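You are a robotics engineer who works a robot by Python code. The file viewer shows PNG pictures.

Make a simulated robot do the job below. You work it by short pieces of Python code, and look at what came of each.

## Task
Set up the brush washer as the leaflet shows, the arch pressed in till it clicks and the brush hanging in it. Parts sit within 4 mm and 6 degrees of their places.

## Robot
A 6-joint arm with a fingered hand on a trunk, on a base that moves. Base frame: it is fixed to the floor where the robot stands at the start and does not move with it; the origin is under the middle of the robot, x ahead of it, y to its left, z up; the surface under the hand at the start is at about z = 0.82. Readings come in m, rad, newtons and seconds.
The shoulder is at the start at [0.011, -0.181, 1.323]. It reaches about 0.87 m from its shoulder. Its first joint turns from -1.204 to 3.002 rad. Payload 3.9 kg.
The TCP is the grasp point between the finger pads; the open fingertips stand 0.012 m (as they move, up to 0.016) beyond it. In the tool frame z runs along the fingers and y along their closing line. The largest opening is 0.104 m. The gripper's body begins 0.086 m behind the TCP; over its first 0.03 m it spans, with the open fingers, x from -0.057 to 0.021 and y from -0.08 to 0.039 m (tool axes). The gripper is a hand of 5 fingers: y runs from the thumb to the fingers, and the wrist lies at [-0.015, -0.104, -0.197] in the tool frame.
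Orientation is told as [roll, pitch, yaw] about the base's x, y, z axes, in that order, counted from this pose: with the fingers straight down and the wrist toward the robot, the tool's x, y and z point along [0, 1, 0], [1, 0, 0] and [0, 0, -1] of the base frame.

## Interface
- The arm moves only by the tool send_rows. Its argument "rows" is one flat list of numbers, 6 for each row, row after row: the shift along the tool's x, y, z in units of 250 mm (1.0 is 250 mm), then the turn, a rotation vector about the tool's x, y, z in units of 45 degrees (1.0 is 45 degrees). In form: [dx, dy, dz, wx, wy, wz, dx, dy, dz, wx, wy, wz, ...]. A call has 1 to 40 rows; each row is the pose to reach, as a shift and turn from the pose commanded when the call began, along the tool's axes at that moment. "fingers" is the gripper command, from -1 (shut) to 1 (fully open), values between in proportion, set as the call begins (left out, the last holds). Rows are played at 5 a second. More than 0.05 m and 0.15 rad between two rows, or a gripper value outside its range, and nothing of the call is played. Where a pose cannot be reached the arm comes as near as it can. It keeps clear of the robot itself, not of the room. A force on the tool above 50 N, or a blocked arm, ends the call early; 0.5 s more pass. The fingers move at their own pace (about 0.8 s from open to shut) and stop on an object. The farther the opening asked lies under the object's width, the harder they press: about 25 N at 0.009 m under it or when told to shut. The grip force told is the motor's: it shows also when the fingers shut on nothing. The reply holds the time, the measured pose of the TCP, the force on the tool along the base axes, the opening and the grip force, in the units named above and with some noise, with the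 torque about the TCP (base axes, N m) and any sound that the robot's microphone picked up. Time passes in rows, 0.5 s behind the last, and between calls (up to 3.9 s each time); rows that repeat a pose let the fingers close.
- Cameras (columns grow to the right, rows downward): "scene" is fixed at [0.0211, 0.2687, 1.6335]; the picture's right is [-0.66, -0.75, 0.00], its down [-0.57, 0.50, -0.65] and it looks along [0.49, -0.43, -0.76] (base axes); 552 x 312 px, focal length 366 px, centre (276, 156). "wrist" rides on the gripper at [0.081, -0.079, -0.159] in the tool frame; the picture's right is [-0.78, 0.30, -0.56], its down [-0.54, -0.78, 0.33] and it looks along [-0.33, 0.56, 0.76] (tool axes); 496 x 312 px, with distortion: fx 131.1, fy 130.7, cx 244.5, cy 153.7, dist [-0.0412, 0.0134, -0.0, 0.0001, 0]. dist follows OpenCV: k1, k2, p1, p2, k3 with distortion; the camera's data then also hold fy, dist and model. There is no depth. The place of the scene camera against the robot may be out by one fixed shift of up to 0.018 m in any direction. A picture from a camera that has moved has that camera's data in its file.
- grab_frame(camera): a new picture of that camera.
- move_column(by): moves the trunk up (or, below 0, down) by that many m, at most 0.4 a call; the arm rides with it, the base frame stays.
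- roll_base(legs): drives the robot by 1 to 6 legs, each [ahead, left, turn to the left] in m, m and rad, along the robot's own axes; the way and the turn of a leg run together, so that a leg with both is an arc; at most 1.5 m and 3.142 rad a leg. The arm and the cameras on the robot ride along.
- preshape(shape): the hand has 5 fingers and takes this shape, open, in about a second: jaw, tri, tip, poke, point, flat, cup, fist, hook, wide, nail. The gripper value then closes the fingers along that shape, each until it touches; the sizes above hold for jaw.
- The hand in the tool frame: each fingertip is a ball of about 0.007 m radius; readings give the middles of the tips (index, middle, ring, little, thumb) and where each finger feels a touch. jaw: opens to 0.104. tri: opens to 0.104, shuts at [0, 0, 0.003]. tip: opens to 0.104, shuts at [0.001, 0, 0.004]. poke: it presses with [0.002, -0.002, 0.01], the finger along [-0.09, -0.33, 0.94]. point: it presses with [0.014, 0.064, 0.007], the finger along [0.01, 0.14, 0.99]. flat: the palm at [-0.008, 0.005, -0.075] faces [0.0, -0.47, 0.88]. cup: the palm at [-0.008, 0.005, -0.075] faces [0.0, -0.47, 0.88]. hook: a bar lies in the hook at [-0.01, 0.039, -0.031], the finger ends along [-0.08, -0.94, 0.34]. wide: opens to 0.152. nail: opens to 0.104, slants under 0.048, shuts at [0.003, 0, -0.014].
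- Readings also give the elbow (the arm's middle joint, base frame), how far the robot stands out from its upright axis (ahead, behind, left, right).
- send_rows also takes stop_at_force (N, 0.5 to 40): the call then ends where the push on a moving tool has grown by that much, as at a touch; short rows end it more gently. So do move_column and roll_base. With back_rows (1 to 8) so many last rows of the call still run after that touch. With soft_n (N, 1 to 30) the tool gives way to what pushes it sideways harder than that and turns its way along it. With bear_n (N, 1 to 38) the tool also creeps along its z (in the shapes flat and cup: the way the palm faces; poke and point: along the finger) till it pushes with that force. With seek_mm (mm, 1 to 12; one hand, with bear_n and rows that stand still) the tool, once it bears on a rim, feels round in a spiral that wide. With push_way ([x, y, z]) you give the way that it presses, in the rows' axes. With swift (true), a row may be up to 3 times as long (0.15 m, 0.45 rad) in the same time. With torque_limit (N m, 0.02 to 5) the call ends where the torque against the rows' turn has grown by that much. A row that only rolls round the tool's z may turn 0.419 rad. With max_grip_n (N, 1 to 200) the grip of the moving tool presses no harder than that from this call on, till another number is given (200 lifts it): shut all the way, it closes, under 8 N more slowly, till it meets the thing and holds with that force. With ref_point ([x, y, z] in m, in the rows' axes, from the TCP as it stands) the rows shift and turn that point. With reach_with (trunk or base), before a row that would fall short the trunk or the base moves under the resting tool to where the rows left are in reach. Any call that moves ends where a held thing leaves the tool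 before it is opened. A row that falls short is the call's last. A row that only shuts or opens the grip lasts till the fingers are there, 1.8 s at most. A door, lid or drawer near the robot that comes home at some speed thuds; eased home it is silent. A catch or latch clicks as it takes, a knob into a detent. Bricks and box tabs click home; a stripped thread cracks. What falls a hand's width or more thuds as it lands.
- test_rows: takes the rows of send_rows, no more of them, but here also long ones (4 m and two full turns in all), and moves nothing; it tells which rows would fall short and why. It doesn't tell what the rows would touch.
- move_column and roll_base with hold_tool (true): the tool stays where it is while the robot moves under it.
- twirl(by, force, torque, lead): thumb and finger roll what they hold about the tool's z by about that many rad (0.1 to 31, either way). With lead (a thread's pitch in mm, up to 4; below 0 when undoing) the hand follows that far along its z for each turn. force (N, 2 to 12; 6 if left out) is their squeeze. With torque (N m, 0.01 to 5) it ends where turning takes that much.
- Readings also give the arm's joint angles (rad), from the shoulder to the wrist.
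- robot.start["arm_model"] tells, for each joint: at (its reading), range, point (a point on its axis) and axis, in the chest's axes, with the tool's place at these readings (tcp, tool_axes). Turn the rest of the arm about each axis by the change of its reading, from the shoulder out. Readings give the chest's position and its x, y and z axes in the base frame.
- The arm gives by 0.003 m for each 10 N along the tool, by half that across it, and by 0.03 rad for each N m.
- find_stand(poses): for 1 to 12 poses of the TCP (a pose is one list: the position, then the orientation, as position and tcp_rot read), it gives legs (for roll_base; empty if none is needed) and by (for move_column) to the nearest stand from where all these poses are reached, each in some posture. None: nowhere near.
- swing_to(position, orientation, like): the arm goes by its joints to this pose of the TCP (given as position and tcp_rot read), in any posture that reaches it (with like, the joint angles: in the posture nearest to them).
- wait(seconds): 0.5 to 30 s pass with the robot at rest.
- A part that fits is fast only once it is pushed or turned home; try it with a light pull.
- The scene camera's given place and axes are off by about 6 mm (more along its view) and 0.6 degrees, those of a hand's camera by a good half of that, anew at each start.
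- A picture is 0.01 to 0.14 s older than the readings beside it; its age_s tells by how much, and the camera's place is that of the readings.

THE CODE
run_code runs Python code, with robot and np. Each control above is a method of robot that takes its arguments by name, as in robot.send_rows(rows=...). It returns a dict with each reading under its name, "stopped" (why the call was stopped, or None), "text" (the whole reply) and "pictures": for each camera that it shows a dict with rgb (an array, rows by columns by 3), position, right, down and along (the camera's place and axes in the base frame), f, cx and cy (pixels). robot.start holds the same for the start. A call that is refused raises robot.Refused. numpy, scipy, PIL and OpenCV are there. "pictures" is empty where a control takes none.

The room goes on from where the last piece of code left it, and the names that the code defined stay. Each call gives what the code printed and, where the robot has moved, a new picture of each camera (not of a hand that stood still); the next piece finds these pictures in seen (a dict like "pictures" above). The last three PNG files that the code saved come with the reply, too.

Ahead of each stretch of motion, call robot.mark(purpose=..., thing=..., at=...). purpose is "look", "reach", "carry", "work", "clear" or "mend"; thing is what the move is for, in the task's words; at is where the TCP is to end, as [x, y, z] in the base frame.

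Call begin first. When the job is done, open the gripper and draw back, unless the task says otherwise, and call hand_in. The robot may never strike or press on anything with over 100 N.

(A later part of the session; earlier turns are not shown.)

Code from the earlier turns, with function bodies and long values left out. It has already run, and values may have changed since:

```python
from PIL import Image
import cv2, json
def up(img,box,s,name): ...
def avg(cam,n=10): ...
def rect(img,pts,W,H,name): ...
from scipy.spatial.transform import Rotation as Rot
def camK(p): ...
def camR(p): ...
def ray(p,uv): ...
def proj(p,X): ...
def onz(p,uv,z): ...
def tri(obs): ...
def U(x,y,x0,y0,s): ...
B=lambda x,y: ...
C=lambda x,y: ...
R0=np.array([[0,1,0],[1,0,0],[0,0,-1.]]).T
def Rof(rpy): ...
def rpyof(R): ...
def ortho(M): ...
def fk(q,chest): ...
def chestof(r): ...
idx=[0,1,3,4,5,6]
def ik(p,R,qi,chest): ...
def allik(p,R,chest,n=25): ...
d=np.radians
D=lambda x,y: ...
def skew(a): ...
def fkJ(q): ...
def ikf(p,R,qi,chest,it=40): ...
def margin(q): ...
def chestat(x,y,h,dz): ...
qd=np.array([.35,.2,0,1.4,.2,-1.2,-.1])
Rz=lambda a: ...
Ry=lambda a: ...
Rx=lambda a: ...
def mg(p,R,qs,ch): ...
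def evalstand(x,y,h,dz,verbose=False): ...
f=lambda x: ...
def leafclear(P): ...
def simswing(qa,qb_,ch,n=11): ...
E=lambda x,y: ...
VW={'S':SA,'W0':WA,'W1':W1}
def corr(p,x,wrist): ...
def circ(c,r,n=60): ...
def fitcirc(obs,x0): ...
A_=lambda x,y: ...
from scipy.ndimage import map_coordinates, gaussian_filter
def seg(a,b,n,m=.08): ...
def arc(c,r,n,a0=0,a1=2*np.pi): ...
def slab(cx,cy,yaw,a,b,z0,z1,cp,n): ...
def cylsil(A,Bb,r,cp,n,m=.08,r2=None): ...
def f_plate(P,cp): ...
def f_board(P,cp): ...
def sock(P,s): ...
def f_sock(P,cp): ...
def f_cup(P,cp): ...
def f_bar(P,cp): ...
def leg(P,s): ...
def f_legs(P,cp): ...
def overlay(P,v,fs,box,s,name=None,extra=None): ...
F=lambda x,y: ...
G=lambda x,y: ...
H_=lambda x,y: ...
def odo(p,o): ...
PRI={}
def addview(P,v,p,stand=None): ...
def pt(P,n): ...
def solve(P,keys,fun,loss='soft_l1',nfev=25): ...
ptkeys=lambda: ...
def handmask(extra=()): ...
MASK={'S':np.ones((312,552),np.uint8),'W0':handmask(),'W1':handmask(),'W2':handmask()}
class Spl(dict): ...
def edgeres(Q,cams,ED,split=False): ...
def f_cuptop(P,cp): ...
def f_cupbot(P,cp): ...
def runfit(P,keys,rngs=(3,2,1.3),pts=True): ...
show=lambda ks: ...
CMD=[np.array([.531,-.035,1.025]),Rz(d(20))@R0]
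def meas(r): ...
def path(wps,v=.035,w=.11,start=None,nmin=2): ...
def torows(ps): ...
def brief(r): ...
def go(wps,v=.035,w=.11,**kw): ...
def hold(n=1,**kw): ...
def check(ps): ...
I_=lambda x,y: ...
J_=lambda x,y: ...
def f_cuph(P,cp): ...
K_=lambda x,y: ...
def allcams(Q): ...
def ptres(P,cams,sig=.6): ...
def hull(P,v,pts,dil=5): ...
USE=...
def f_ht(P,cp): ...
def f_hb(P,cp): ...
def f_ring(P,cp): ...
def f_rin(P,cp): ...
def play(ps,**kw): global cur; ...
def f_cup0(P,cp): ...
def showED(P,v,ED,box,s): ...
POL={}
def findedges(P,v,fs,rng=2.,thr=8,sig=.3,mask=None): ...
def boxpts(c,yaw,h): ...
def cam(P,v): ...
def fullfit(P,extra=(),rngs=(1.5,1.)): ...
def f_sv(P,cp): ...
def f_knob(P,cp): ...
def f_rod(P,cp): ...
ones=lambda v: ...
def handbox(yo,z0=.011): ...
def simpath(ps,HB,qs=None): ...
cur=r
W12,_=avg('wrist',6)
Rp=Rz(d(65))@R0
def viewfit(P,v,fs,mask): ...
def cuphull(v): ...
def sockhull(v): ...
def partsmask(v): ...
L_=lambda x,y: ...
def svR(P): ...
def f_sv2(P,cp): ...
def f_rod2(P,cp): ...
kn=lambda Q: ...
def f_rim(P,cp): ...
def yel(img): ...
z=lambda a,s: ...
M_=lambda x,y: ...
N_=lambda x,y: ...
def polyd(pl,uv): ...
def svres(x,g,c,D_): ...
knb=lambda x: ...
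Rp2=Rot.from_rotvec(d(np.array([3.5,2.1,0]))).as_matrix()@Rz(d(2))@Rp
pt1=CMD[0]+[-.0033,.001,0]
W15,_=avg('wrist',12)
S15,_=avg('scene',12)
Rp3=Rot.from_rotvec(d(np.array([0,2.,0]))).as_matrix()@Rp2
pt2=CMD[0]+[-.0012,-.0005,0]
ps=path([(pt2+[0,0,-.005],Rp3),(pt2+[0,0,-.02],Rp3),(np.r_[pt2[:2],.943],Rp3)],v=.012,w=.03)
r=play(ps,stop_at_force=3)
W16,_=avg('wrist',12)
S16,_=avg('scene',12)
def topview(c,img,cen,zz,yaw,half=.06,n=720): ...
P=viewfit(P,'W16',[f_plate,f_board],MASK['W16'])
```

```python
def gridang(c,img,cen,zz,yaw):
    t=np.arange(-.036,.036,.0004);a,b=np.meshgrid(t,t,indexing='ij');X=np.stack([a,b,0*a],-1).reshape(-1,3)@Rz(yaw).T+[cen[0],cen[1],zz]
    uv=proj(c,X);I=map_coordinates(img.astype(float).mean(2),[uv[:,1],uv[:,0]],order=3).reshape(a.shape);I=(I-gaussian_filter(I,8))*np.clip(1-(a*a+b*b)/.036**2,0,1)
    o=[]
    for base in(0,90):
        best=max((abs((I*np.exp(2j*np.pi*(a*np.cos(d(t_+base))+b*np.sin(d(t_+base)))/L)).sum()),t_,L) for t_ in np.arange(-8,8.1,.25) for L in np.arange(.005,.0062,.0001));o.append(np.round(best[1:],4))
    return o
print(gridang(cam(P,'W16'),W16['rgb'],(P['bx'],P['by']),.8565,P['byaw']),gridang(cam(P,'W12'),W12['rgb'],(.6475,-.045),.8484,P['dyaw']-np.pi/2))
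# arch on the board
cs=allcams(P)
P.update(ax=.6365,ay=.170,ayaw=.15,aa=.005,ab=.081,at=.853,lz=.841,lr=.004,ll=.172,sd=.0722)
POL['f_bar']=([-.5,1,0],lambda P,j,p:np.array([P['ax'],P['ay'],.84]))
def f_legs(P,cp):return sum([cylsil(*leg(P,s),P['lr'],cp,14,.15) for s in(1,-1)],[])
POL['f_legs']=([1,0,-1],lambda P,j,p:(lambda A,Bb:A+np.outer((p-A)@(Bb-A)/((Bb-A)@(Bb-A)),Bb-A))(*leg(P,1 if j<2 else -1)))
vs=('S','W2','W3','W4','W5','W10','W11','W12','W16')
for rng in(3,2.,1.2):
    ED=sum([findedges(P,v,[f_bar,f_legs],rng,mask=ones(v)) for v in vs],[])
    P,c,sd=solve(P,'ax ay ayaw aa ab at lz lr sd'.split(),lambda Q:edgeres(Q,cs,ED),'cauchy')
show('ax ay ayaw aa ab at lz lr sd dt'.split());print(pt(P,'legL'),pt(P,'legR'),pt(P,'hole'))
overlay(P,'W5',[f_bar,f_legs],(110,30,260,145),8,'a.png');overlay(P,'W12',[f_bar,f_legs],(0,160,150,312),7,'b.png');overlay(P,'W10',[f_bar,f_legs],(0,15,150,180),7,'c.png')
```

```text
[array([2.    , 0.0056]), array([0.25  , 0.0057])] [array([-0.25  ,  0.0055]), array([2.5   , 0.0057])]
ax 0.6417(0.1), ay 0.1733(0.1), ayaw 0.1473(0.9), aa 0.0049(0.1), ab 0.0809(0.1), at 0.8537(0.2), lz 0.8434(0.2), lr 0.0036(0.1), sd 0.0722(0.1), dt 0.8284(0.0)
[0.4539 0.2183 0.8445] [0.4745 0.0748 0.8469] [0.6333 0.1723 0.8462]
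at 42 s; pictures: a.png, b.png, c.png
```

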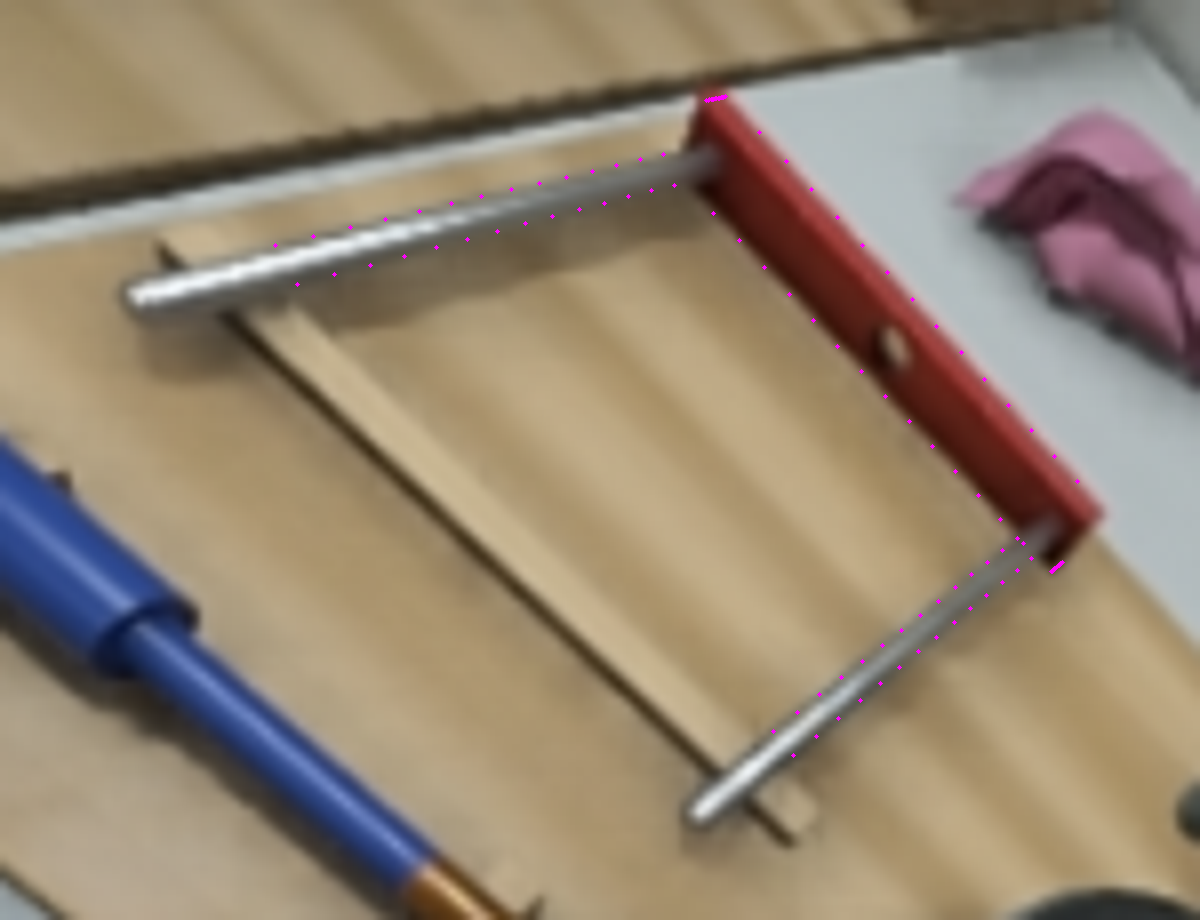

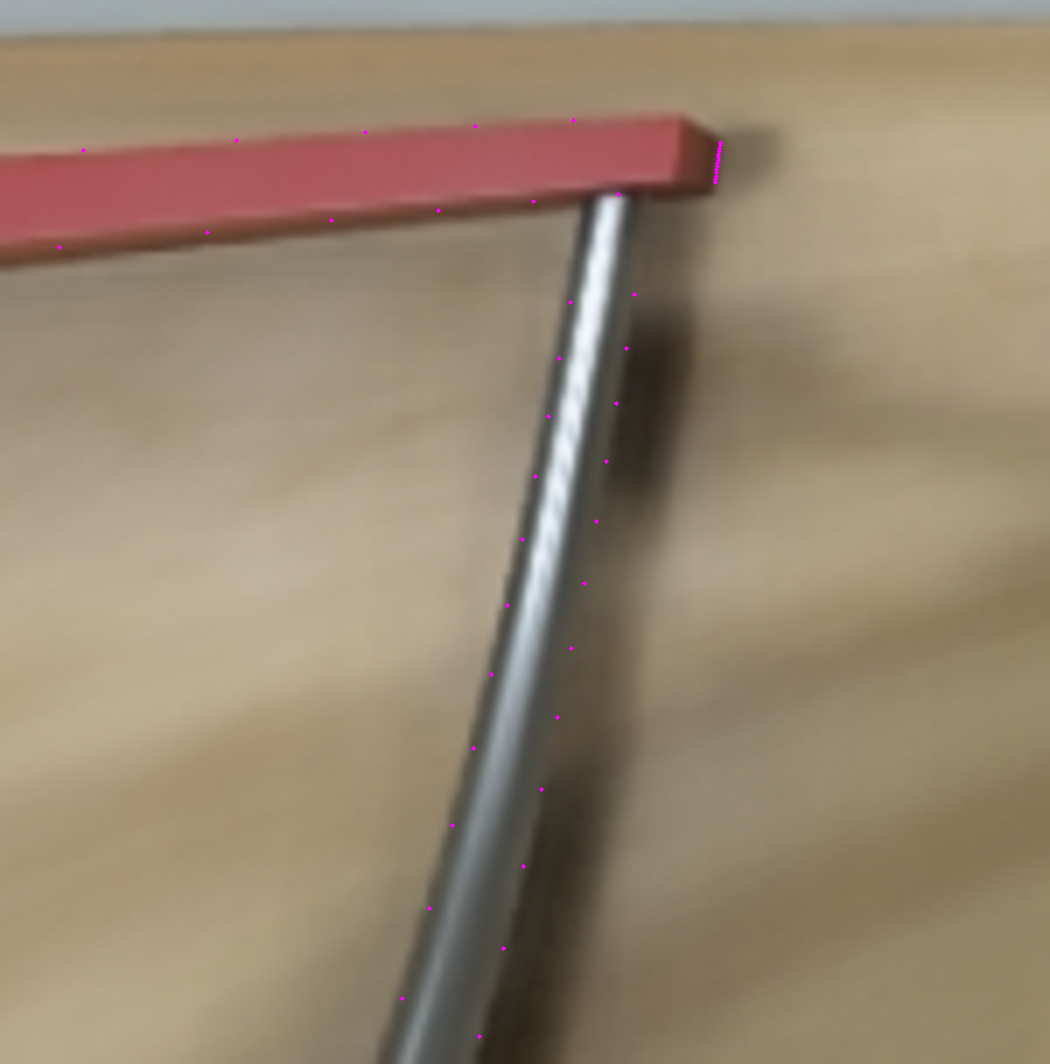

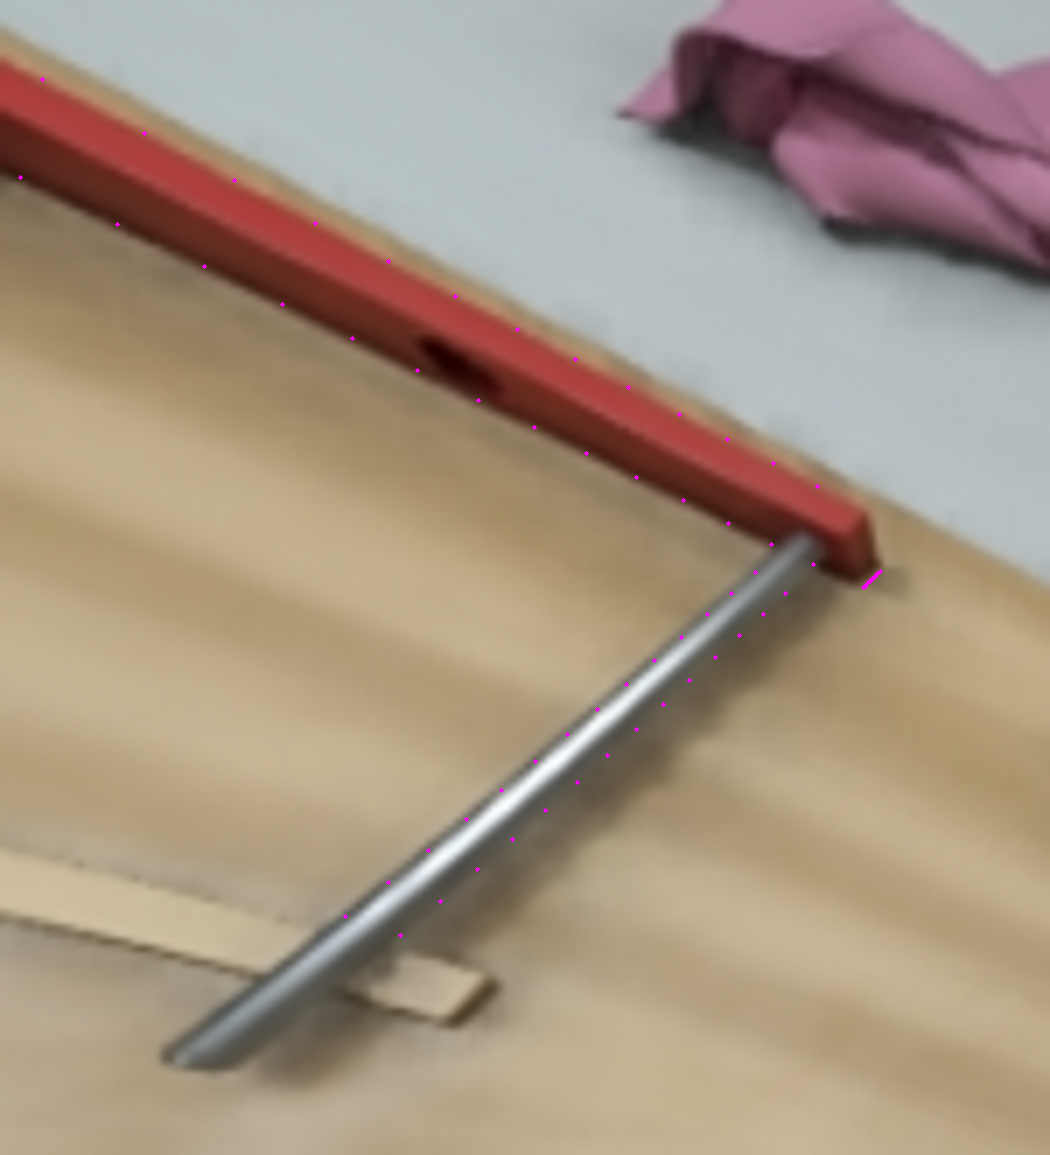

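```python
Ra=Rz(P['ayaw'])@R0
bar=np.array([P['ax'],P['ay'],.842]);pa=bar+Ra@[-.016,0,0]+[0,0,.0025]
p0=CMD[0].copy()
ps=path([(p0+[-.002,0,.04],Rz(d(64))@R0),(np.array([.575,-.12,1.0]),Rz(d(35))@R0),(np.array([.625,.1,.965]),Rz(d(12))@R0),(pa+[0,0,.075],Ra)],v=.042,w=.12)
simpath(ps,handbox(.05));check([tuple(CMD)]+ps);ps_go=ps
Rv=Rz(P['byaw'])@Ry(d(-90))@R0
hov=np.array([P['bx'],P['by'],1.125])+Rv@[-.016,0,0]
Rp_=lambda a,yw:Rz(d(yw))@Ry(d(-a))@R0
wp=[(pa+[0,0,.03],Rp_(5,8.4)),(np.array([.64,.11,.98]),Rp_(35,8.4)),(np.array([.61,-.02,1.09]),Rp_(70,8.3)),(np.array([.56,-.19,1.135]),Rp_(90,8.2)),(hov,Rv)]
ps2=path(wp,v=.035,w=.11,start=(pa,Ra));print(len(ps2))
qa,e=ikf(pa,Ra,qd,chestof(cur),80);print(qa,e)
simpath(ps2,handbox(.05),qa)
print([round(float((p+R@[0,-.179,0])[2]),3) for p,R in ps2])
```

```text
(np.float64(0.061), np.float64(0.38), np.float64(0.0), [0.7, 0.88, 0.82, 1.3, -1.62, -1.32])
(np.float64(0.074), np.float64(0.47), np.float64(0.0), [0.54, 0.96, 1.08, 1.41, -1.54, -1.16])
(np.float64(0.073), np.float64(0.58), np.float64(0.0), [0.42, 1.0, 1.23, 1.44, -1.43, -0.97])
(np.float64(0.068), np.float64(0.68), np.float64(0.0), [0.33, 1.0, 1.41, 1.39, -1.32, -0.74])
(np.float64(0.061), np.float64(0.72), np.float64(0.0), [0.29, 0.94, 1.57, 1.25, -1.28, -0.5])
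(np.float64(0.054), np.float64(0.68), np.float64(0.0), [0.3, 0.82, 1.68, 1.04, -1.32, -0.29])
(np.float64(0.059), np.float64(0.61), np.float64(0.0), [0.33, 0.67, 1.74, 0.83, -1.39, -0.16])
(np.float64(0.075), np.float64(0.55), np.float64(0.0), [0.38, 0.53, 1.75, 0.65, -1.46, -0.12])
(np.float64(0.098), np.float64(0.51), np.float64(0.0), [0.43, 0.37, 1.72, 0.47, -1.5, -0.09])
(np.float64(0.125), np.float64(0.51), np.float64(0.0), [0.48, 0.23, 1.67, 0.29, -1.49, -0.07])
(np.float64(0.152), np.float64(0.51), np.float64(0.0), [0.52, 0.11, 1.58, 0.13, -1.46, -0.04])
(np.float64(0.18), np.float64(0.4), np.float64(0.0), [0.57, 0.0, 1.48, -0.01, -1.4, 0.02])
(np.float64(0.207), np.float64(0.32), np.float64(0.0), [0.61, -0.08, 1.37, -0.13, -1.33, 0.09])
(np.float64(0.233), np.float64(0.27), np.float64(0.0), [0.65, -0.13, 1.23, -0.22, -1.24, 0.16])
(np.float64(0.252), np.float64(0.24), np.float64(0.0), [0.68, -0.17, 1.09, -0.28, -1.14, 0.24])
(np.float64(0.261), np.float64(0.22), np.float64(0.0), [0.7, -0.18, 1.01, -0.3, -1.09, 0.28])
every row is in reach
fingertips at the last pose, as now bent (base frame): [[0.647, 0.166, 0.914], [0.655, 0.15, 0.915], [0.643, 0.132, 0.984], [0.643, 0.12, 0.989], [0.631, 0.155, 0.915]]
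22
[ 0.7127 -0.1575  0.      0.7305 -0.3397 -0.8307  0.3662] 3.3499861996259782e-06
(np.float64(0.263), np.float64(0.24), np.float64(0.0), [0.67, -0.17, 0.84, -0.35, -0.86, 0.35])
(np.float64(0.261), np.float64(0.22), np.float64(0.0), [0.6, -0.18, 1.0, -0.38, -0.86, 0.33])
(np.float64(0.257), np.float64(0.21), np.float64(0.0), [0.53, -0.19, 1.15, -0.41, -0.83, 0.31])
(np.float64(0.248), np.float64(0.21), np.float64(0.0), [0.46, -0.19, 1.27, -0.43, -0.78, 0.3])
(np.float64(0.236), np.float64(0.22), np.float64(0.0), [0.4, -0.18, 1.37, -0.44, -0.7, 0.29])
(np.float64(0.223), np.float64(0.23), np.float64(0.0), [0.35, -0.17, 1.45, -0.44, -0.62, 0.29])
(np.float64(0.208), np.float64(0.26), np.float64(0.0), [0.3, -0.14, 1.52, -0.45, -0.53, 0.31])
(np.float64(0.192), np.float64(0.29), np.float64(0.0), [0.25, -0.11, 1.58, -0.47, -0.44, 0.35])
(np.float64(0.175), np.float64(0.35), np.float64(0.0), [0.2, -0.05, 1.63, -0.52, -0.34, 0.45])
(np.float64(0.16), np.float64(0.46), np.float64(0.0), [0.14, 0.05, 1.63, -0.81, -0.21, 0.84])
(np.float64(0.15), np.float64(0.7), np.float64(0.0), [0.09, 0.3, 1.59, -1.67, -0.17, 1.95])
(np.float64(0.137), np.float64(0.57), np.float64(0.0), [0.04, 0.46, 1.61, -2.0, -0.26, 2.43])
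(np.float64(0.13), np.float64(0.39), np.float64(0.0), [-0.01, 0.56, 1.62, -2.08, -0.36, 2.61])
(np.float64(0.131), np.float64(0.28), np.float64(0.0), [-0.07, 0.67, 1.62, -2.09, -0.48, 2.72])
(np.float64(0.14), np.float64(0.18), np.float64(0.0), [-0.13, 0.78, 1.61, -2.08, -0.61, 2.82])
(np.float64(0.155), np.float64(0.09), np.float64(0.0), [-0.19, 0.88, 1.58, -2.06, -0.76, 2.91])
(np.float64(0.166), np.float64(-0.0), np.float64(0.0), [-0.25, 0.95, 1.52, -2.06, -0.9, 3.0])
(np.float64(0.176), np.float64(-0.08), np.float64(0.0), [-0.31, 1.02, 1.46, -2.04, -1.01, 3.08])
(np.float64(0.187), np.float64(-0.15), np.float64(0.0), [-0.38, 1.1, 1.41, -1.98, -1.1, 3.15])
(np.float64(0.196), np.float64(-0.23), np.float64(0.0), [-0.44, 1.16, 1.33, -1.94, -1.18, 3.23])
(np.float64(0.203), np.float64(-0.3), np.float64(0.0), [-0.48, 1.19, 1.26, -1.94, -1.23, 3.31])
(np.float64(0.205), np.float64(-0.35), np.float64(0.0), [-0.48, 1.19, 1.22, -1.94, -1.25, 3.35])
[0.852, 0.862, 0.867, 0.87, 0.873, 0.875, 0.88, 0.887, 0.896, 0.905, 0.914, 0.921, 0.928, 0.937, 0.945, 0.952, 0.955, 0.956, 0.955, 0.952, 0.949, 0.946]
at 42 s; pictures: scene, wrist
```

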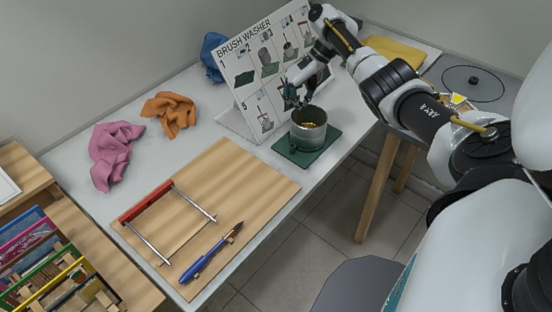

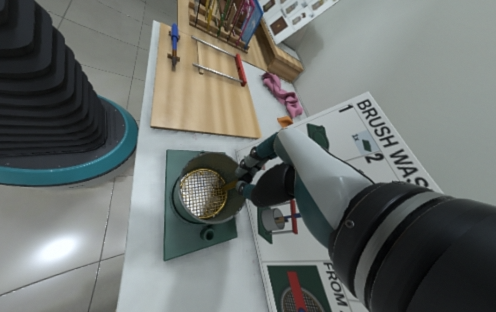

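```python
robot.mark(purpose='clear',thing='sieve',at=ps_go[2][0].tolist())
r=play([tuple(CMD)]*2+ps_go,fingers=2*.04/.104-1)
robot.mark(purpose='reach',thing='arch',at=pa.tolist())
r=robot.preshape(shape='jaw');brief(r);cur=r
W17,_=avg('wrist',12);S17,_=avg('scene',12);addview(P,'W17',W17);VW['S17']=S17
overlay(P,'W17',[f_bar,f_legs],(90,70,330,312),5,'a.png')
kk=np.array([P['bx'],P['by'],0])+Rz(P['byaw'])@[.0352,0,0];P.update(kx=kk[0],ky=kk[1],kz0=.9375,kz1=.9535)
overlay(P,'S17',[f_knob,f_rim,f_plate],(265,80,355,175),10,'b.png')
```

```text
{'stopped': None, 't': 47.4, 'position': [0.6443, 0.1583, 0.9181], 'tcp_rot': [-0.002, 0.0, 0.151], 'wrist_force': [-0.2, -0.4, -0.6], 'ft_torque': [-0.02, 0.0, 0.0], 'grip_width': 0.041, 'grasp_force': 0.0, 'joint angles': [0.693, -0.182, 0.0, 1.025, -0.307, -1.093, 0.271]}
fingertips: [[0.0088, 0.0285, 0.0045], [-0.0089, 0.0269, 0.0048], [-0.0256, -0.0064, -0.0556], [-0.037, -0.0079, -0.0627], [0.0, -0.0287, 0.0032]]
joints allow a turn about the tool's z of: [0.873, -1.222]
{'stopped': None, 't': 48.3, 'position': [0.6448, 0.1584, 0.9183], 'tcp_rot': [-0.002, 0.0, 0.151], 'wrist_force': [1.1, -0.7, 0.5], 'ft_torque': [-0.01, 0.0, -0.02], 'grip_width': 0.1027, 'grasp_force': 0.0, 'joint angles': [0.696, -0.182, 0.0, 1.021, -0.307, -1.093, 0.271]}
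fingertips: [[0.0056, 0.0563, 0.0034], [-0.011, 0.0582, 0.0039], [-0.0274, 0.0503, 0.0027], [-0.0446, 0.0477, -0.0144], [-0.0003, -0.0589, 0.0018]]
at 48 s; pictures: scene, wrist, a.png, b.png
```

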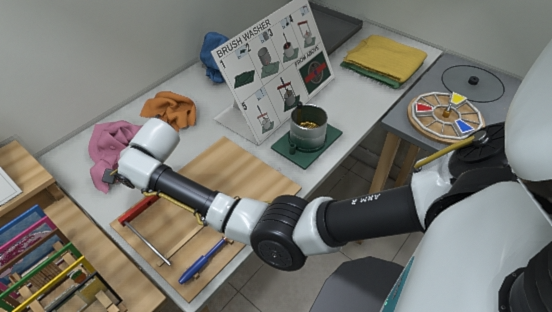

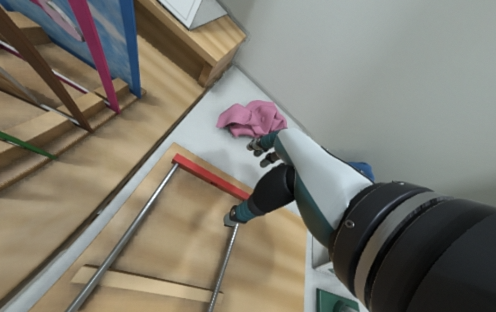

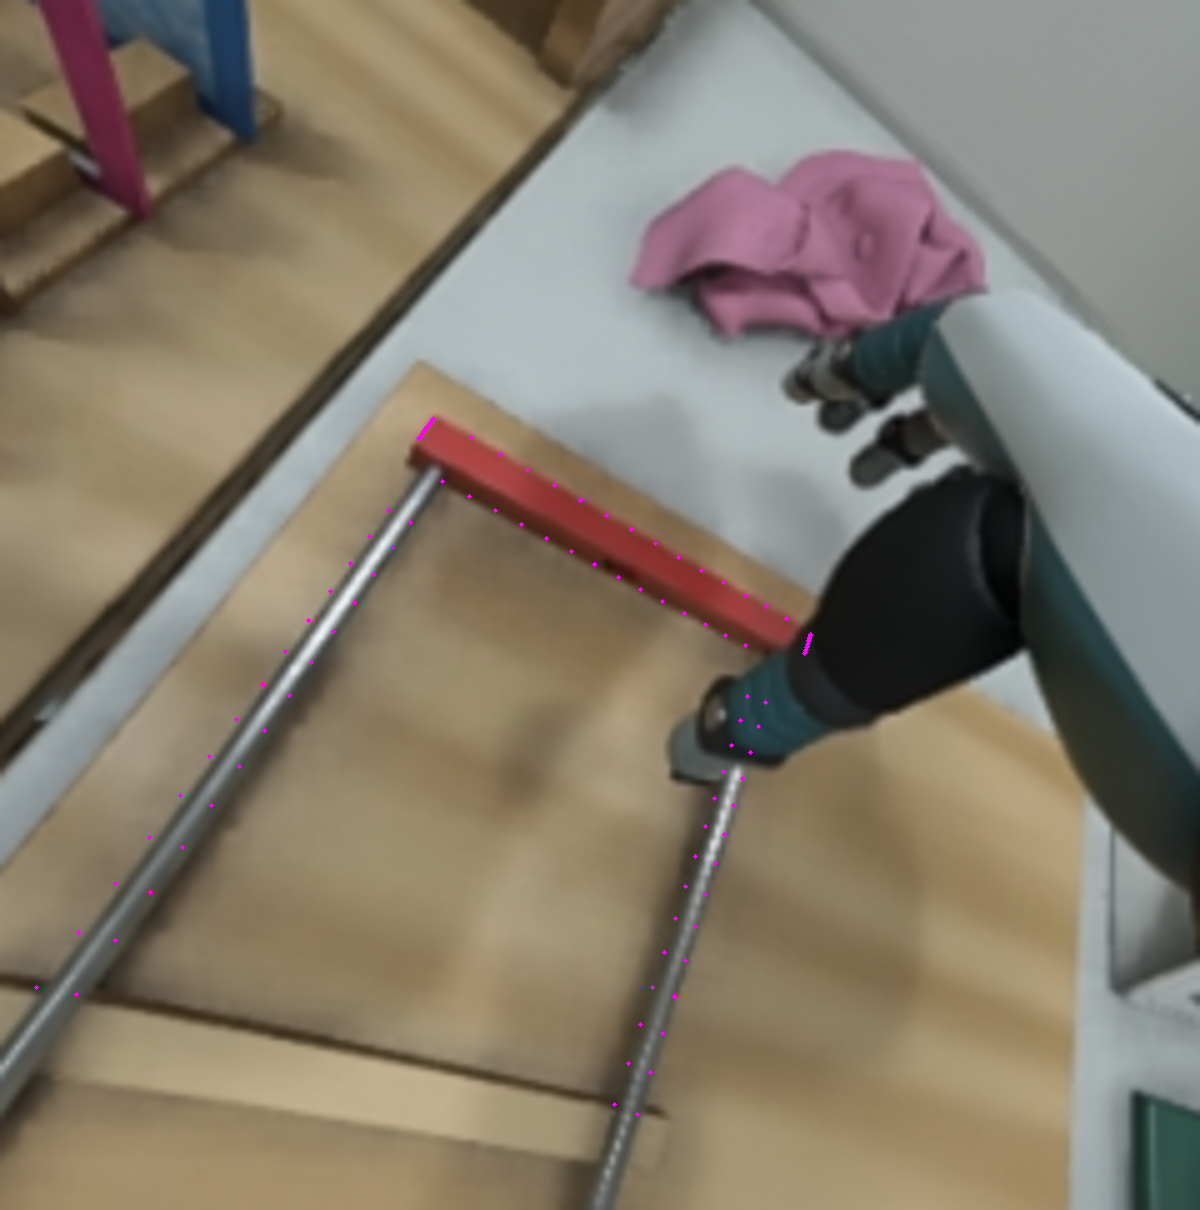

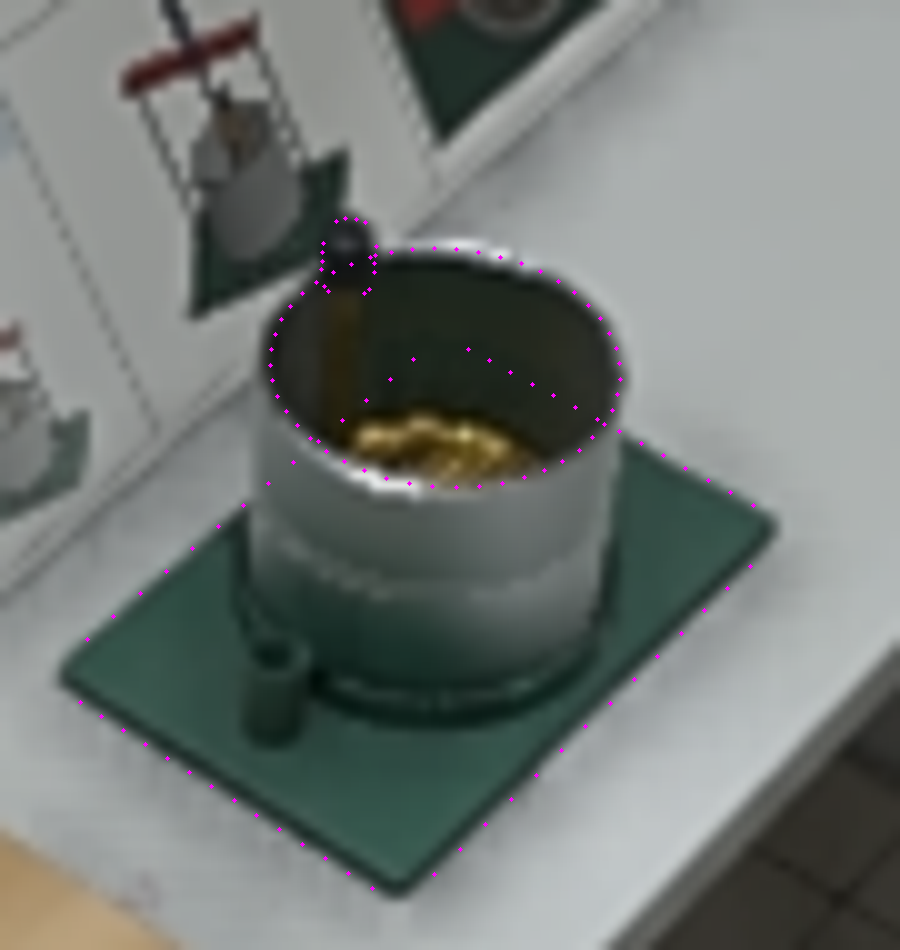

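```python
ch=chestof(cur)
for zz in(1.125,1.06,1.015):
    print(zz,[np.round(q[idx],2).tolist() for q in allik(np.r_[hov[:2],zz],Rv,ch,30)])
qh_,e=ikf(hov,Rv,np.array([-.2,.8,0,1.6,.8,1.1,.2]),ch,80);print(qh_,e)
AP=np.array([[.016+sx*.0722,-.179,.003] for sx in(1,-1)])
def simsw2(qa,qb_):
    for s in np.linspace(0,1,13):
        q=qa+(qb_-qa)*s;p,R,pts=fk(q,ch);T=p+AP@R.T
        print(round(s,2),np.round(p,3),'rpy',np.round(np.degrees(Rot.from_matrix(Rz(-P['byaw'])@R@R0.T).as_rotvec())),'tips',np.round(T[0],3),np.round(T[1],3),'leaf',round(leafclear(p+handbox(.05)@R.T),3),'wrist',np.round(pts[5],2),'elb',np.round(pts[3],2))
q=qa.copy()
for p,R in ps2[:7]:q,e=ikf(p,R,q,ch)
print(ps2[6][0],rpyof(ps2[6][1]));simsw2(q,qh_)
```

```text
1.125 [[-0.57, 1.17, 1.63, 1.33, 1.22, -0.2], [-0.48, 1.19, 1.21, -1.95, -1.25, -2.92]]
1.06 [[-0.31, 0.83, 1.36, 0.88, 1.1, 0.02], [-0.26, 0.97, 1.0, -2.28, -1.24, -2.78]]
1.015 [[-0.16, 0.69, 1.1, 0.65, 1.17, 0.17], [-0.11, 0.86, 0.79, -2.47, -1.31, -2.69]]
[-0.5741  1.1691  0.      1.6344  1.325   1.2163 -0.2025] 1.3255126554472992e-09
[0.6391 0.1031 0.9897] [-0.0001 -0.6609  0.1465]
0.0 [0.639 0.103 0.99 ] rpy [  0. -38.   0.] tips [0.488 0.17  0.877] [0.509 0.027 0.877] leaf 0.208 wrist [0.44 0.06 1.08] elb [0.14 0.02 1.02]
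0.08 [0.637 0.07  0.972] rpy [  1. -42.   3.] tips [0.491 0.13  0.85 ] [ 0.52  -0.011  0.85 ] leaf 0.178 wrist [0.43 0.01 1.05] elb [ 0.13 -0.02  1.01]
0.17 [0.631 0.034 0.961] rpy [  2. -46.   6.] tips [0.492 0.09  0.829] [ 0.527 -0.05   0.83 ] leaf 0.144 wrist [ 0.43 -0.03  1.02] elb [ 0.12 -0.06  1.  ]
0.25 [ 0.623 -0.002  0.957] rpy [  3. -51.   7.] tips [0.492 0.051 0.816] [ 0.532 -0.088  0.817] leaf 0.111 wrist [ 0.42 -0.08  1.  ] elb [ 0.11 -0.1   1.  ]
0.33 [ 0.612 -0.04   0.96 ] rpy [  4. -55.   9.] tips [0.491 0.013 0.81 ] [ 0.534 -0.125  0.812] leaf 0.082 wrist [ 0.4  -0.12  0.99] elb [ 0.09 -0.14  1.01]
0.42 [ 0.599 -0.078  0.969] rpy [  4. -60.  10.] tips [ 0.49  -0.024  0.811] [ 0.536 -0.161  0.813] leaf 0.066 wrist [ 0.39 -0.16  0.98] elb [ 0.08 -0.18  1.02]
0.5 [ 0.587 -0.116  0.983] rpy [  5. -65.  10.] tips [ 0.49  -0.059  0.818] [ 0.536 -0.196  0.821] leaf 0.075 wrist [ 0.38 -0.2   0.97] elb [ 0.07 -0.22  1.04]
0.58 [ 0.575 -0.153  1.002] rpy [  5. -69.  10.] tips [ 0.491 -0.092  0.831] [ 0.537 -0.229  0.834] leaf 0.096 wrist [ 0.37 -0.24  0.97] elb [ 0.07 -0.25  1.06]
0.67 [ 0.564 -0.189  1.024] rpy [  5. -74.   9.] tips [ 0.494 -0.123  0.849] [ 0.537 -0.26   0.852] leaf 0.12 wrist [ 0.36 -0.27  0.98] elb [ 0.06 -0.28  1.08]
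0.75 [ 0.554 -0.223  1.048] rpy [  4. -78.   7.] tips [ 0.499 -0.151  0.87 ] [ 0.539 -0.29   0.873] leaf 0.143 wrist [ 0.35 -0.3   0.99] elb [ 0.06 -0.31  1.11]
0.83 [ 0.547 -0.256  1.074] rpy [  3. -82.   5.] tips [ 0.506 -0.178  0.895] [ 0.541 -0.318  0.897] leaf 0.166 wrist [ 0.35 -0.32  1.  ] elb [ 0.07 -0.33  1.14]
0.92 [ 0.541 -0.286  1.1  ] rpy [  2. -86.   3.] tips [ 0.516 -0.203  0.92 ] [ 0.544 -0.344  0.921] leaf 0.188 wrist [ 0.34 -0.34  1.01] elb [ 0.07 -0.35  1.17]
1.0 [ 0.537 -0.313  1.125] rpy [  0. -90.   0.] tips [ 0.527 -0.225  0.946] [ 0.548 -0.368  0.946] leaf 0.205 wrist [ 0.34 -0.36  1.02] elb [ 0.08 -0.36  1.2 ]
at 48 s; pictures: none, as the robot has not moved
```

```python
def clr(qa,qb_):
    m=1;lf=1;zs=[]
    for s in np.linspace(0,1,25):
        q=qa+(qb_-qa)*s;p,R,_=fk(q,ch);T=p+AP@R.T;zs.append(p[2])
        for t in T:
            dd=np.hypot(t[0]-P['bx'],t[1]-P['by']);m=min(m,t[2]-.868,np.hypot(max(dd-.052,0),max(t[2]-.926,0)) if t[2]>.926 or dd>.052 else t[2]-.926)
        lf=min(lf,leafclear(p+handbox(.05)@R.T))
    return m,lf,min(zs)
out=[]
for (x,y,zz,pi) in[(.64,.10,1.05,35),(.64,.08,1.10,35),(.63,.05,1.10,40),(.63,.05,1.14,40),(.62,0,1.12,45),(.62,0,1.15,45),(.64,.08,1.1,50),(.64,.08,1.13,55)]:
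    wp=[(pa+[0,0,.03],Rp_(5,8.4)),(np.array([x,y,zz]),Rp_(pi,8.4))];q=qa.copy();mm=9
    for p,R in path(wp,start=(pa,Ra)):q,e=ikf(p,R,q,ch);mm=min(mm,margin(q))
    for end in([.537,-.313,1.135],[.55,-.22,1.14],[.57,-.15,1.13]):
        qe,e=ikf(end,Rv,qh_,ch,80);print((x,y,zz,pi),np.round(q[idx],2),round(mm,2),end,np.round(qe[idx],2),np.round(clr(q,qe),3))
```

```text
(0.64, 0.1, 1.05, 35) [ 0.38 -0.15  1.67 -0.33 -0.8   0.17] 0.2 [0.537, -0.313, 1.135] [-0.63  1.25  1.67  1.41  1.27 -0.23] [-0.056  0.074  0.997]
(0.64, 0.1, 1.05, 35) [ 0.38 -0.15  1.67 -0.33 -0.8   0.17] 0.2 [0.55, -0.22, 1.14] [-0.44  1.04  1.87  1.34  1.01 -0.48] [0.011 0.099 1.034]
(0.64, 0.1, 1.05, 35) [ 0.38 -0.15  1.67 -0.33 -0.8   0.17] 0.2 [0.57, -0.15, 1.13] [-0.22  0.71  1.87  1.12  0.72 -0.55] [0.028 0.114 1.046]
(0.64, 0.08, 1.1, 35) [ 0.43 -0.1   1.78 -0.26 -0.96  0.12] 0.2 [0.537, -0.313, 1.135] [-0.63  1.25  1.67  1.41  1.27 -0.23] [-0.037  0.08   1.029]
(0.64, 0.08, 1.1, 35) [ 0.43 -0.1   1.78 -0.26 -0.96  0.12] 0.2 [0.55, -0.22, 1.14] [-0.44  1.04  1.87  1.34  1.01 -0.48] [0.028 0.108 1.074]
(0.64, 0.08, 1.1, 35) [ 0.43 -0.1   1.78 -0.26 -0.96  0.12] 0.2 [0.57, -0.15, 1.13] [-0.22  0.71  1.87  1.12  0.72 -0.55] [0.055 0.12  1.089]
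(0.63, 0.05, 1.1, 40) [ 0.33 -0.02  1.87 -0.21 -0.87  0.16] 0.21 [0.537, -0.313, 1.135] [-0.63  1.25  1.67  1.41  1.27 -0.23] [-0.032  0.094  1.04 ]
(0.63, 0.05, 1.1, 40) [ 0.33 -0.02  1.87 -0.21 -0.87  0.16] 0.21 [0.55, -0.22, 1.14] [-0.44  1.04  1.87  1.34  1.01 -0.48] [0.029 0.12  1.083]
(0.63, 0.05, 1.1, 40) [ 0.33 -0.02  1.87 -0.21 -0.87  0.16] 0.21 [0.57, -0.15, 1.13] [-0.22  0.71  1.87  1.12  0.72 -0.55] [0.057 0.128 1.095]
(0.63, 0.05, 1.14, 40) [ 0.41 -0.02  1.92 -0.19 -0.99  0.13] 0.2 [0.537, -0.313, 1.135] [-0.63  1.25  1.67  1.41  1.27 -0.23] [-0.021  0.097  1.058]
(0.63, 0.05, 1.14, 40) [ 0.41 -0.02  1.92 -0.19 -0.99  0.13] 0.2 [0.55, -0.22, 1.14] [-0.44  1.04  1.87  1.34  1.01 -0.48] [0.032 0.125 1.107]
(0.63, 0.05, 1.14, 40) [ 0.41 -0.02  1.92 -0.19 -0.99  0.13] 0.2 [0.57, -0.15, 1.13] [-0.22  0.71  1.87  1.12  0.72 -0.55] [0.057 0.131 1.122]
(0.62, 0, 1.12, 45) [ 0.24  0.17  1.97 -0.12 -0.8   0.26] 0.21 [0.537, -0.313, 1.135] [-0.63  1.25  1.67  1.41  1.27 -0.23] [-0.019  0.11   1.064]
(0.62, 0, 1.12, 45) [ 0.24  0.17  1.97 -0.12 -0.8   0.26] 0.21 [0.55, -0.22, 1.14] [-0.44  1.04  1.87  1.34  1.01 -0.48] [0.033 0.134 1.104]
(0.62, 0, 1.12, 45) [ 0.24  0.17  1.97 -0.12 -0.8   0.26] 0.21 [0.57, -0.15, 1.13] [-0.22  0.71  1.87  1.12  0.72 -0.55] [0.057 0.135 1.115]
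(0.62, 0, 1.15, 45) [ 0.3   0.18  2.01 -0.1  -0.9   0.24] 0.21 [0.537, -0.313, 1.135] [-0.63  1.25  1.67  1.41  1.27 -0.23] [-0.011  0.112  1.076]
(0.62, 0, 1.15, 45) [ 0.3   0.18  2.01 -0.1  -0.9   0.24] 0.21 [0.55, -0.22, 1.14] [-0.44  1.04  1.87  1.34  1.01 -0.48] [0.034 0.138 1.121]
(0.62, 0, 1.15, 45) [ 0.3   0.18  2.01 -0.1  -0.9   0.24] 0.21 [0.57, -0.15, 1.13] [-0.22  0.71  1.87  1.12  0.72 -0.55] [0.057 0.137 1.13 ]
(0.64, 0.08, 1.1, 50) [ 0.3  -0.1   1.76 -0.36 -0.55  0.22] 0.19 [0.537, -0.313, 1.135] [-0.63  1.25  1.67  1.41  1.27 -0.23] [-0.033  0.097  1.037]
(0.64, 0.08, 1.1, 50) [ 0.3  -0.1   1.76 -0.36 -0.55  0.22] 0.19 [0.55, -0.22, 1.14] [-0.44  1.04  1.87  1.34  1.01 -0.48] [0.029 0.12  1.079]
(0.64, 0.08, 1.1, 50) [ 0.3  -0.1   1.76 -0.36 -0.55  0.22] 0.19 [0.57, -0.15, 1.13] [-0.22  0.71  1.87  1.12  0.72 -0.55] [0.053 0.127 1.093]
(0.64, 0.08, 1.13, 55) [ 0.31 -0.11  1.79 -0.38 -0.5   0.23] 0.19 [0.537, -0.313, 1.135] [-0.63  1.25  1.67  1.41  1.27 -0.23] [-0.026  0.104  1.054]
(0.64, 0.08, 1.13, 55) [ 0.31 -0.11  1.79 -0.38 -0.5   0.23] 0.19 [0.55, -0.22, 1.14] [-0.44  1.04  1.87  1.34  1.01 -0.48] [0.031 0.128 1.1  ]
(0.64, 0.08, 1.13, 55) [ 0.31 -0.11  1.79 -0.38 -0.5   0.23] 0.19 [0.57, -0.15, 1.13] [-0.22  0.71  1.87  1.12  0.72 -0.55] [0.057 0.132 1.114]
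at 48 s; pictures: none, as the robot has not moved
```

```python
print(CMD[0],pa)
r=go([(pa+[-.001,-.0008,.03],Ra),(pa+[-.001,-.0008,0],Ra)],v=.02,fingers=2*.04/.104-1)
W18,_=avg('wrist',8);addview(P,'W18',W18)
pm,Rm=meas(r);tips=pm+np.array(r['fingertips'])@Rm.T
overlay(P,'W18',[f_bar,f_legs],(90,70,330,312),5,'a.png',tips)
```

```text
[0.644  0.1575 0.9195] [0.644  0.1575 0.8445]
{'stopped': None, 't': 50.0, 'position': [0.6429, 0.1566, 0.8436], 'tcp_rot': [-0.002, 0.0, 0.151], 'wrist_force': [-0.1, -0.2, 0.3], 'ft_torque': [0.01, 0.02, 0.0], 'grip_width': 0.039, 'grasp_force': 0.0, 'joint angles': [0.7, -0.161, 0.0, 0.757, -0.339, -0.843, 0.354]}
fingertips: [[0.0064, 0.0269, 0.0043], [-0.0113, 0.0281, 0.0043], [-0.0269, 0.0283, -0.0004], [-0.0431, 0.03, -0.0118], [0.0004, -0.0267, 0.0029]]
joints allow a turn about the tool's z of: [0.698, -0.873]
at 50 s; pictures: scene, wrist, a.png
```

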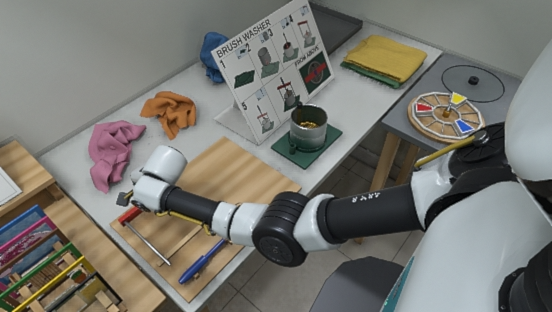

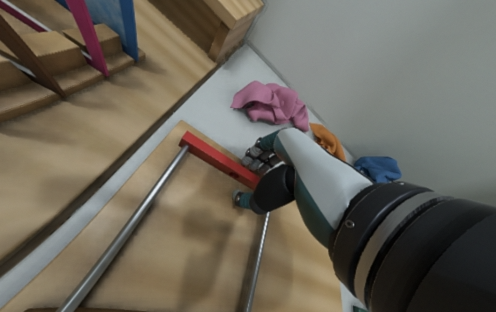

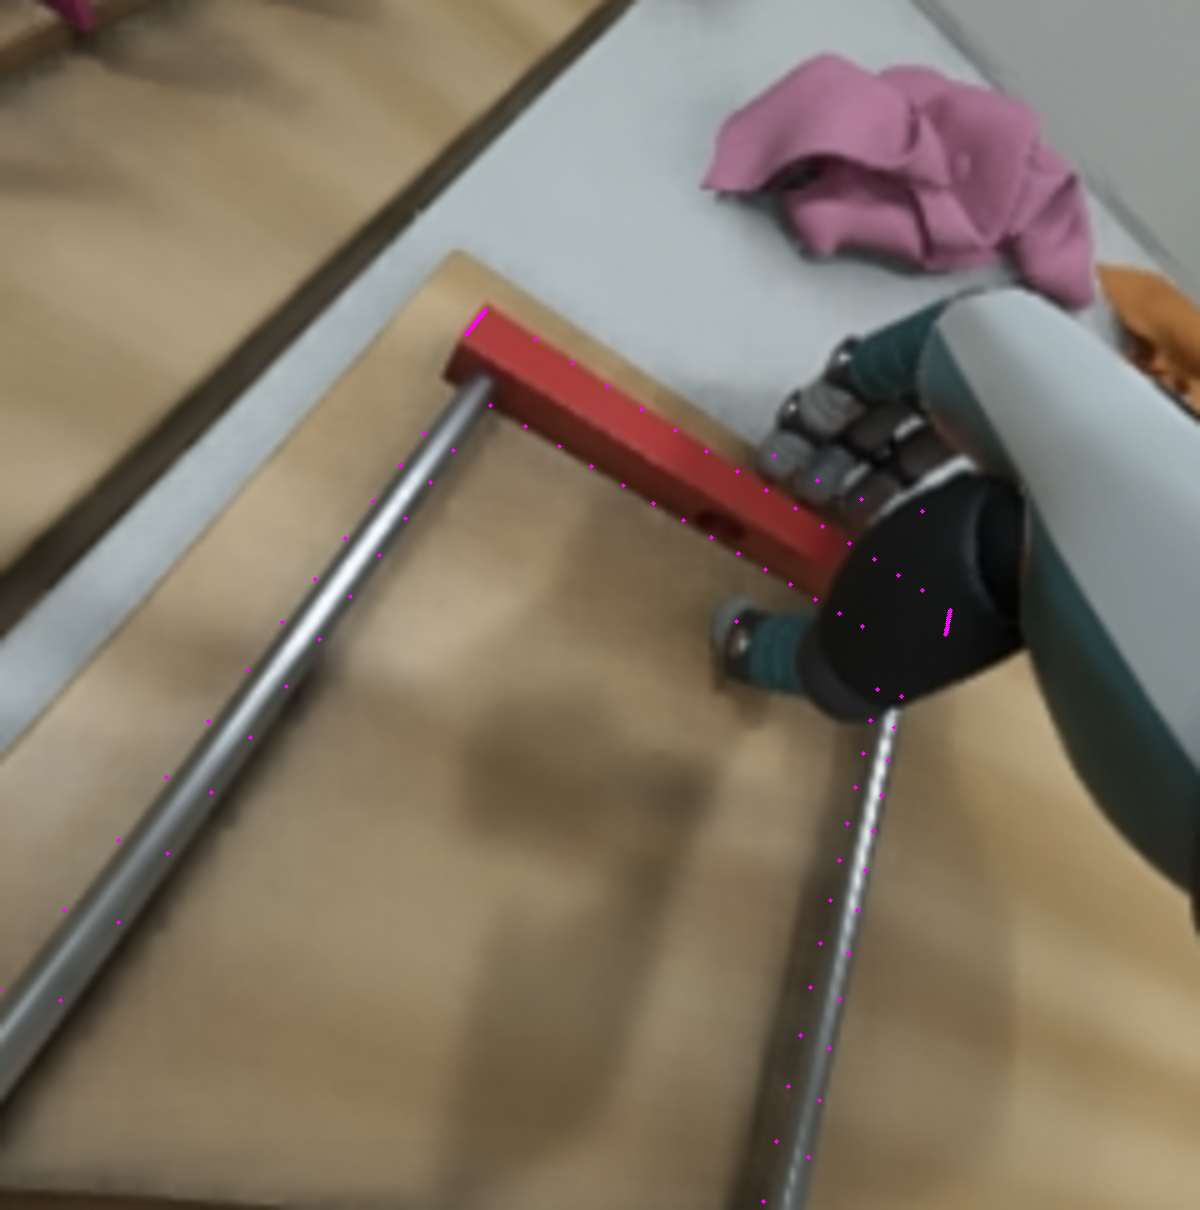

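```python
r=hold(1,fingers=-1,max_grip_n=200)
W19,_=avg('wrist',10);addview(P,'W19',W19)
pm,Rm=meas(r);tips=pm+np.array(r['fingertips'])@Rm.T
overlay(P,'W19',[f_bar,f_legs],(40,100,330,312),5,'a.png',tips)
```

```text
{'stopped': None, 't': 52.2, 'position': [0.6431, 0.157, 0.8433], 'tcp_rot': [0.0, -0.002, 0.151], 'wrist_force': [-0.7, -0.4, -0.1], 'ft_torque': [0.0, -0.04, 0.06], 'grip_width': 0.0047, 'grasp_force': 24.8, 'joint angles': [0.695, -0.161, 0.0, 0.768, -0.339, -0.845, 0.354]}
mean force: [0.06, -0.04, 0.19]
fingertips: [[0.0111, 0.0089, 0.0041], [-0.0102, 0.0081, 0.004], [-0.0272, 0.0062, 0.0002], [-0.0428, 0.0055, -0.0122], [0.002, -0.0123, 0.0019]]
touch: [[0.0072, 0.0061, 0.0033], [-0.0096, 0.004, 0.0035], [-0.026, 0.0015, -0.0005], -, [0.0006, -0.0064, 0.0018]]
joints allow a turn about the tool's z of: [0.698, -0.873]
at 52 s; pictures: scene, wrist, a.png
```

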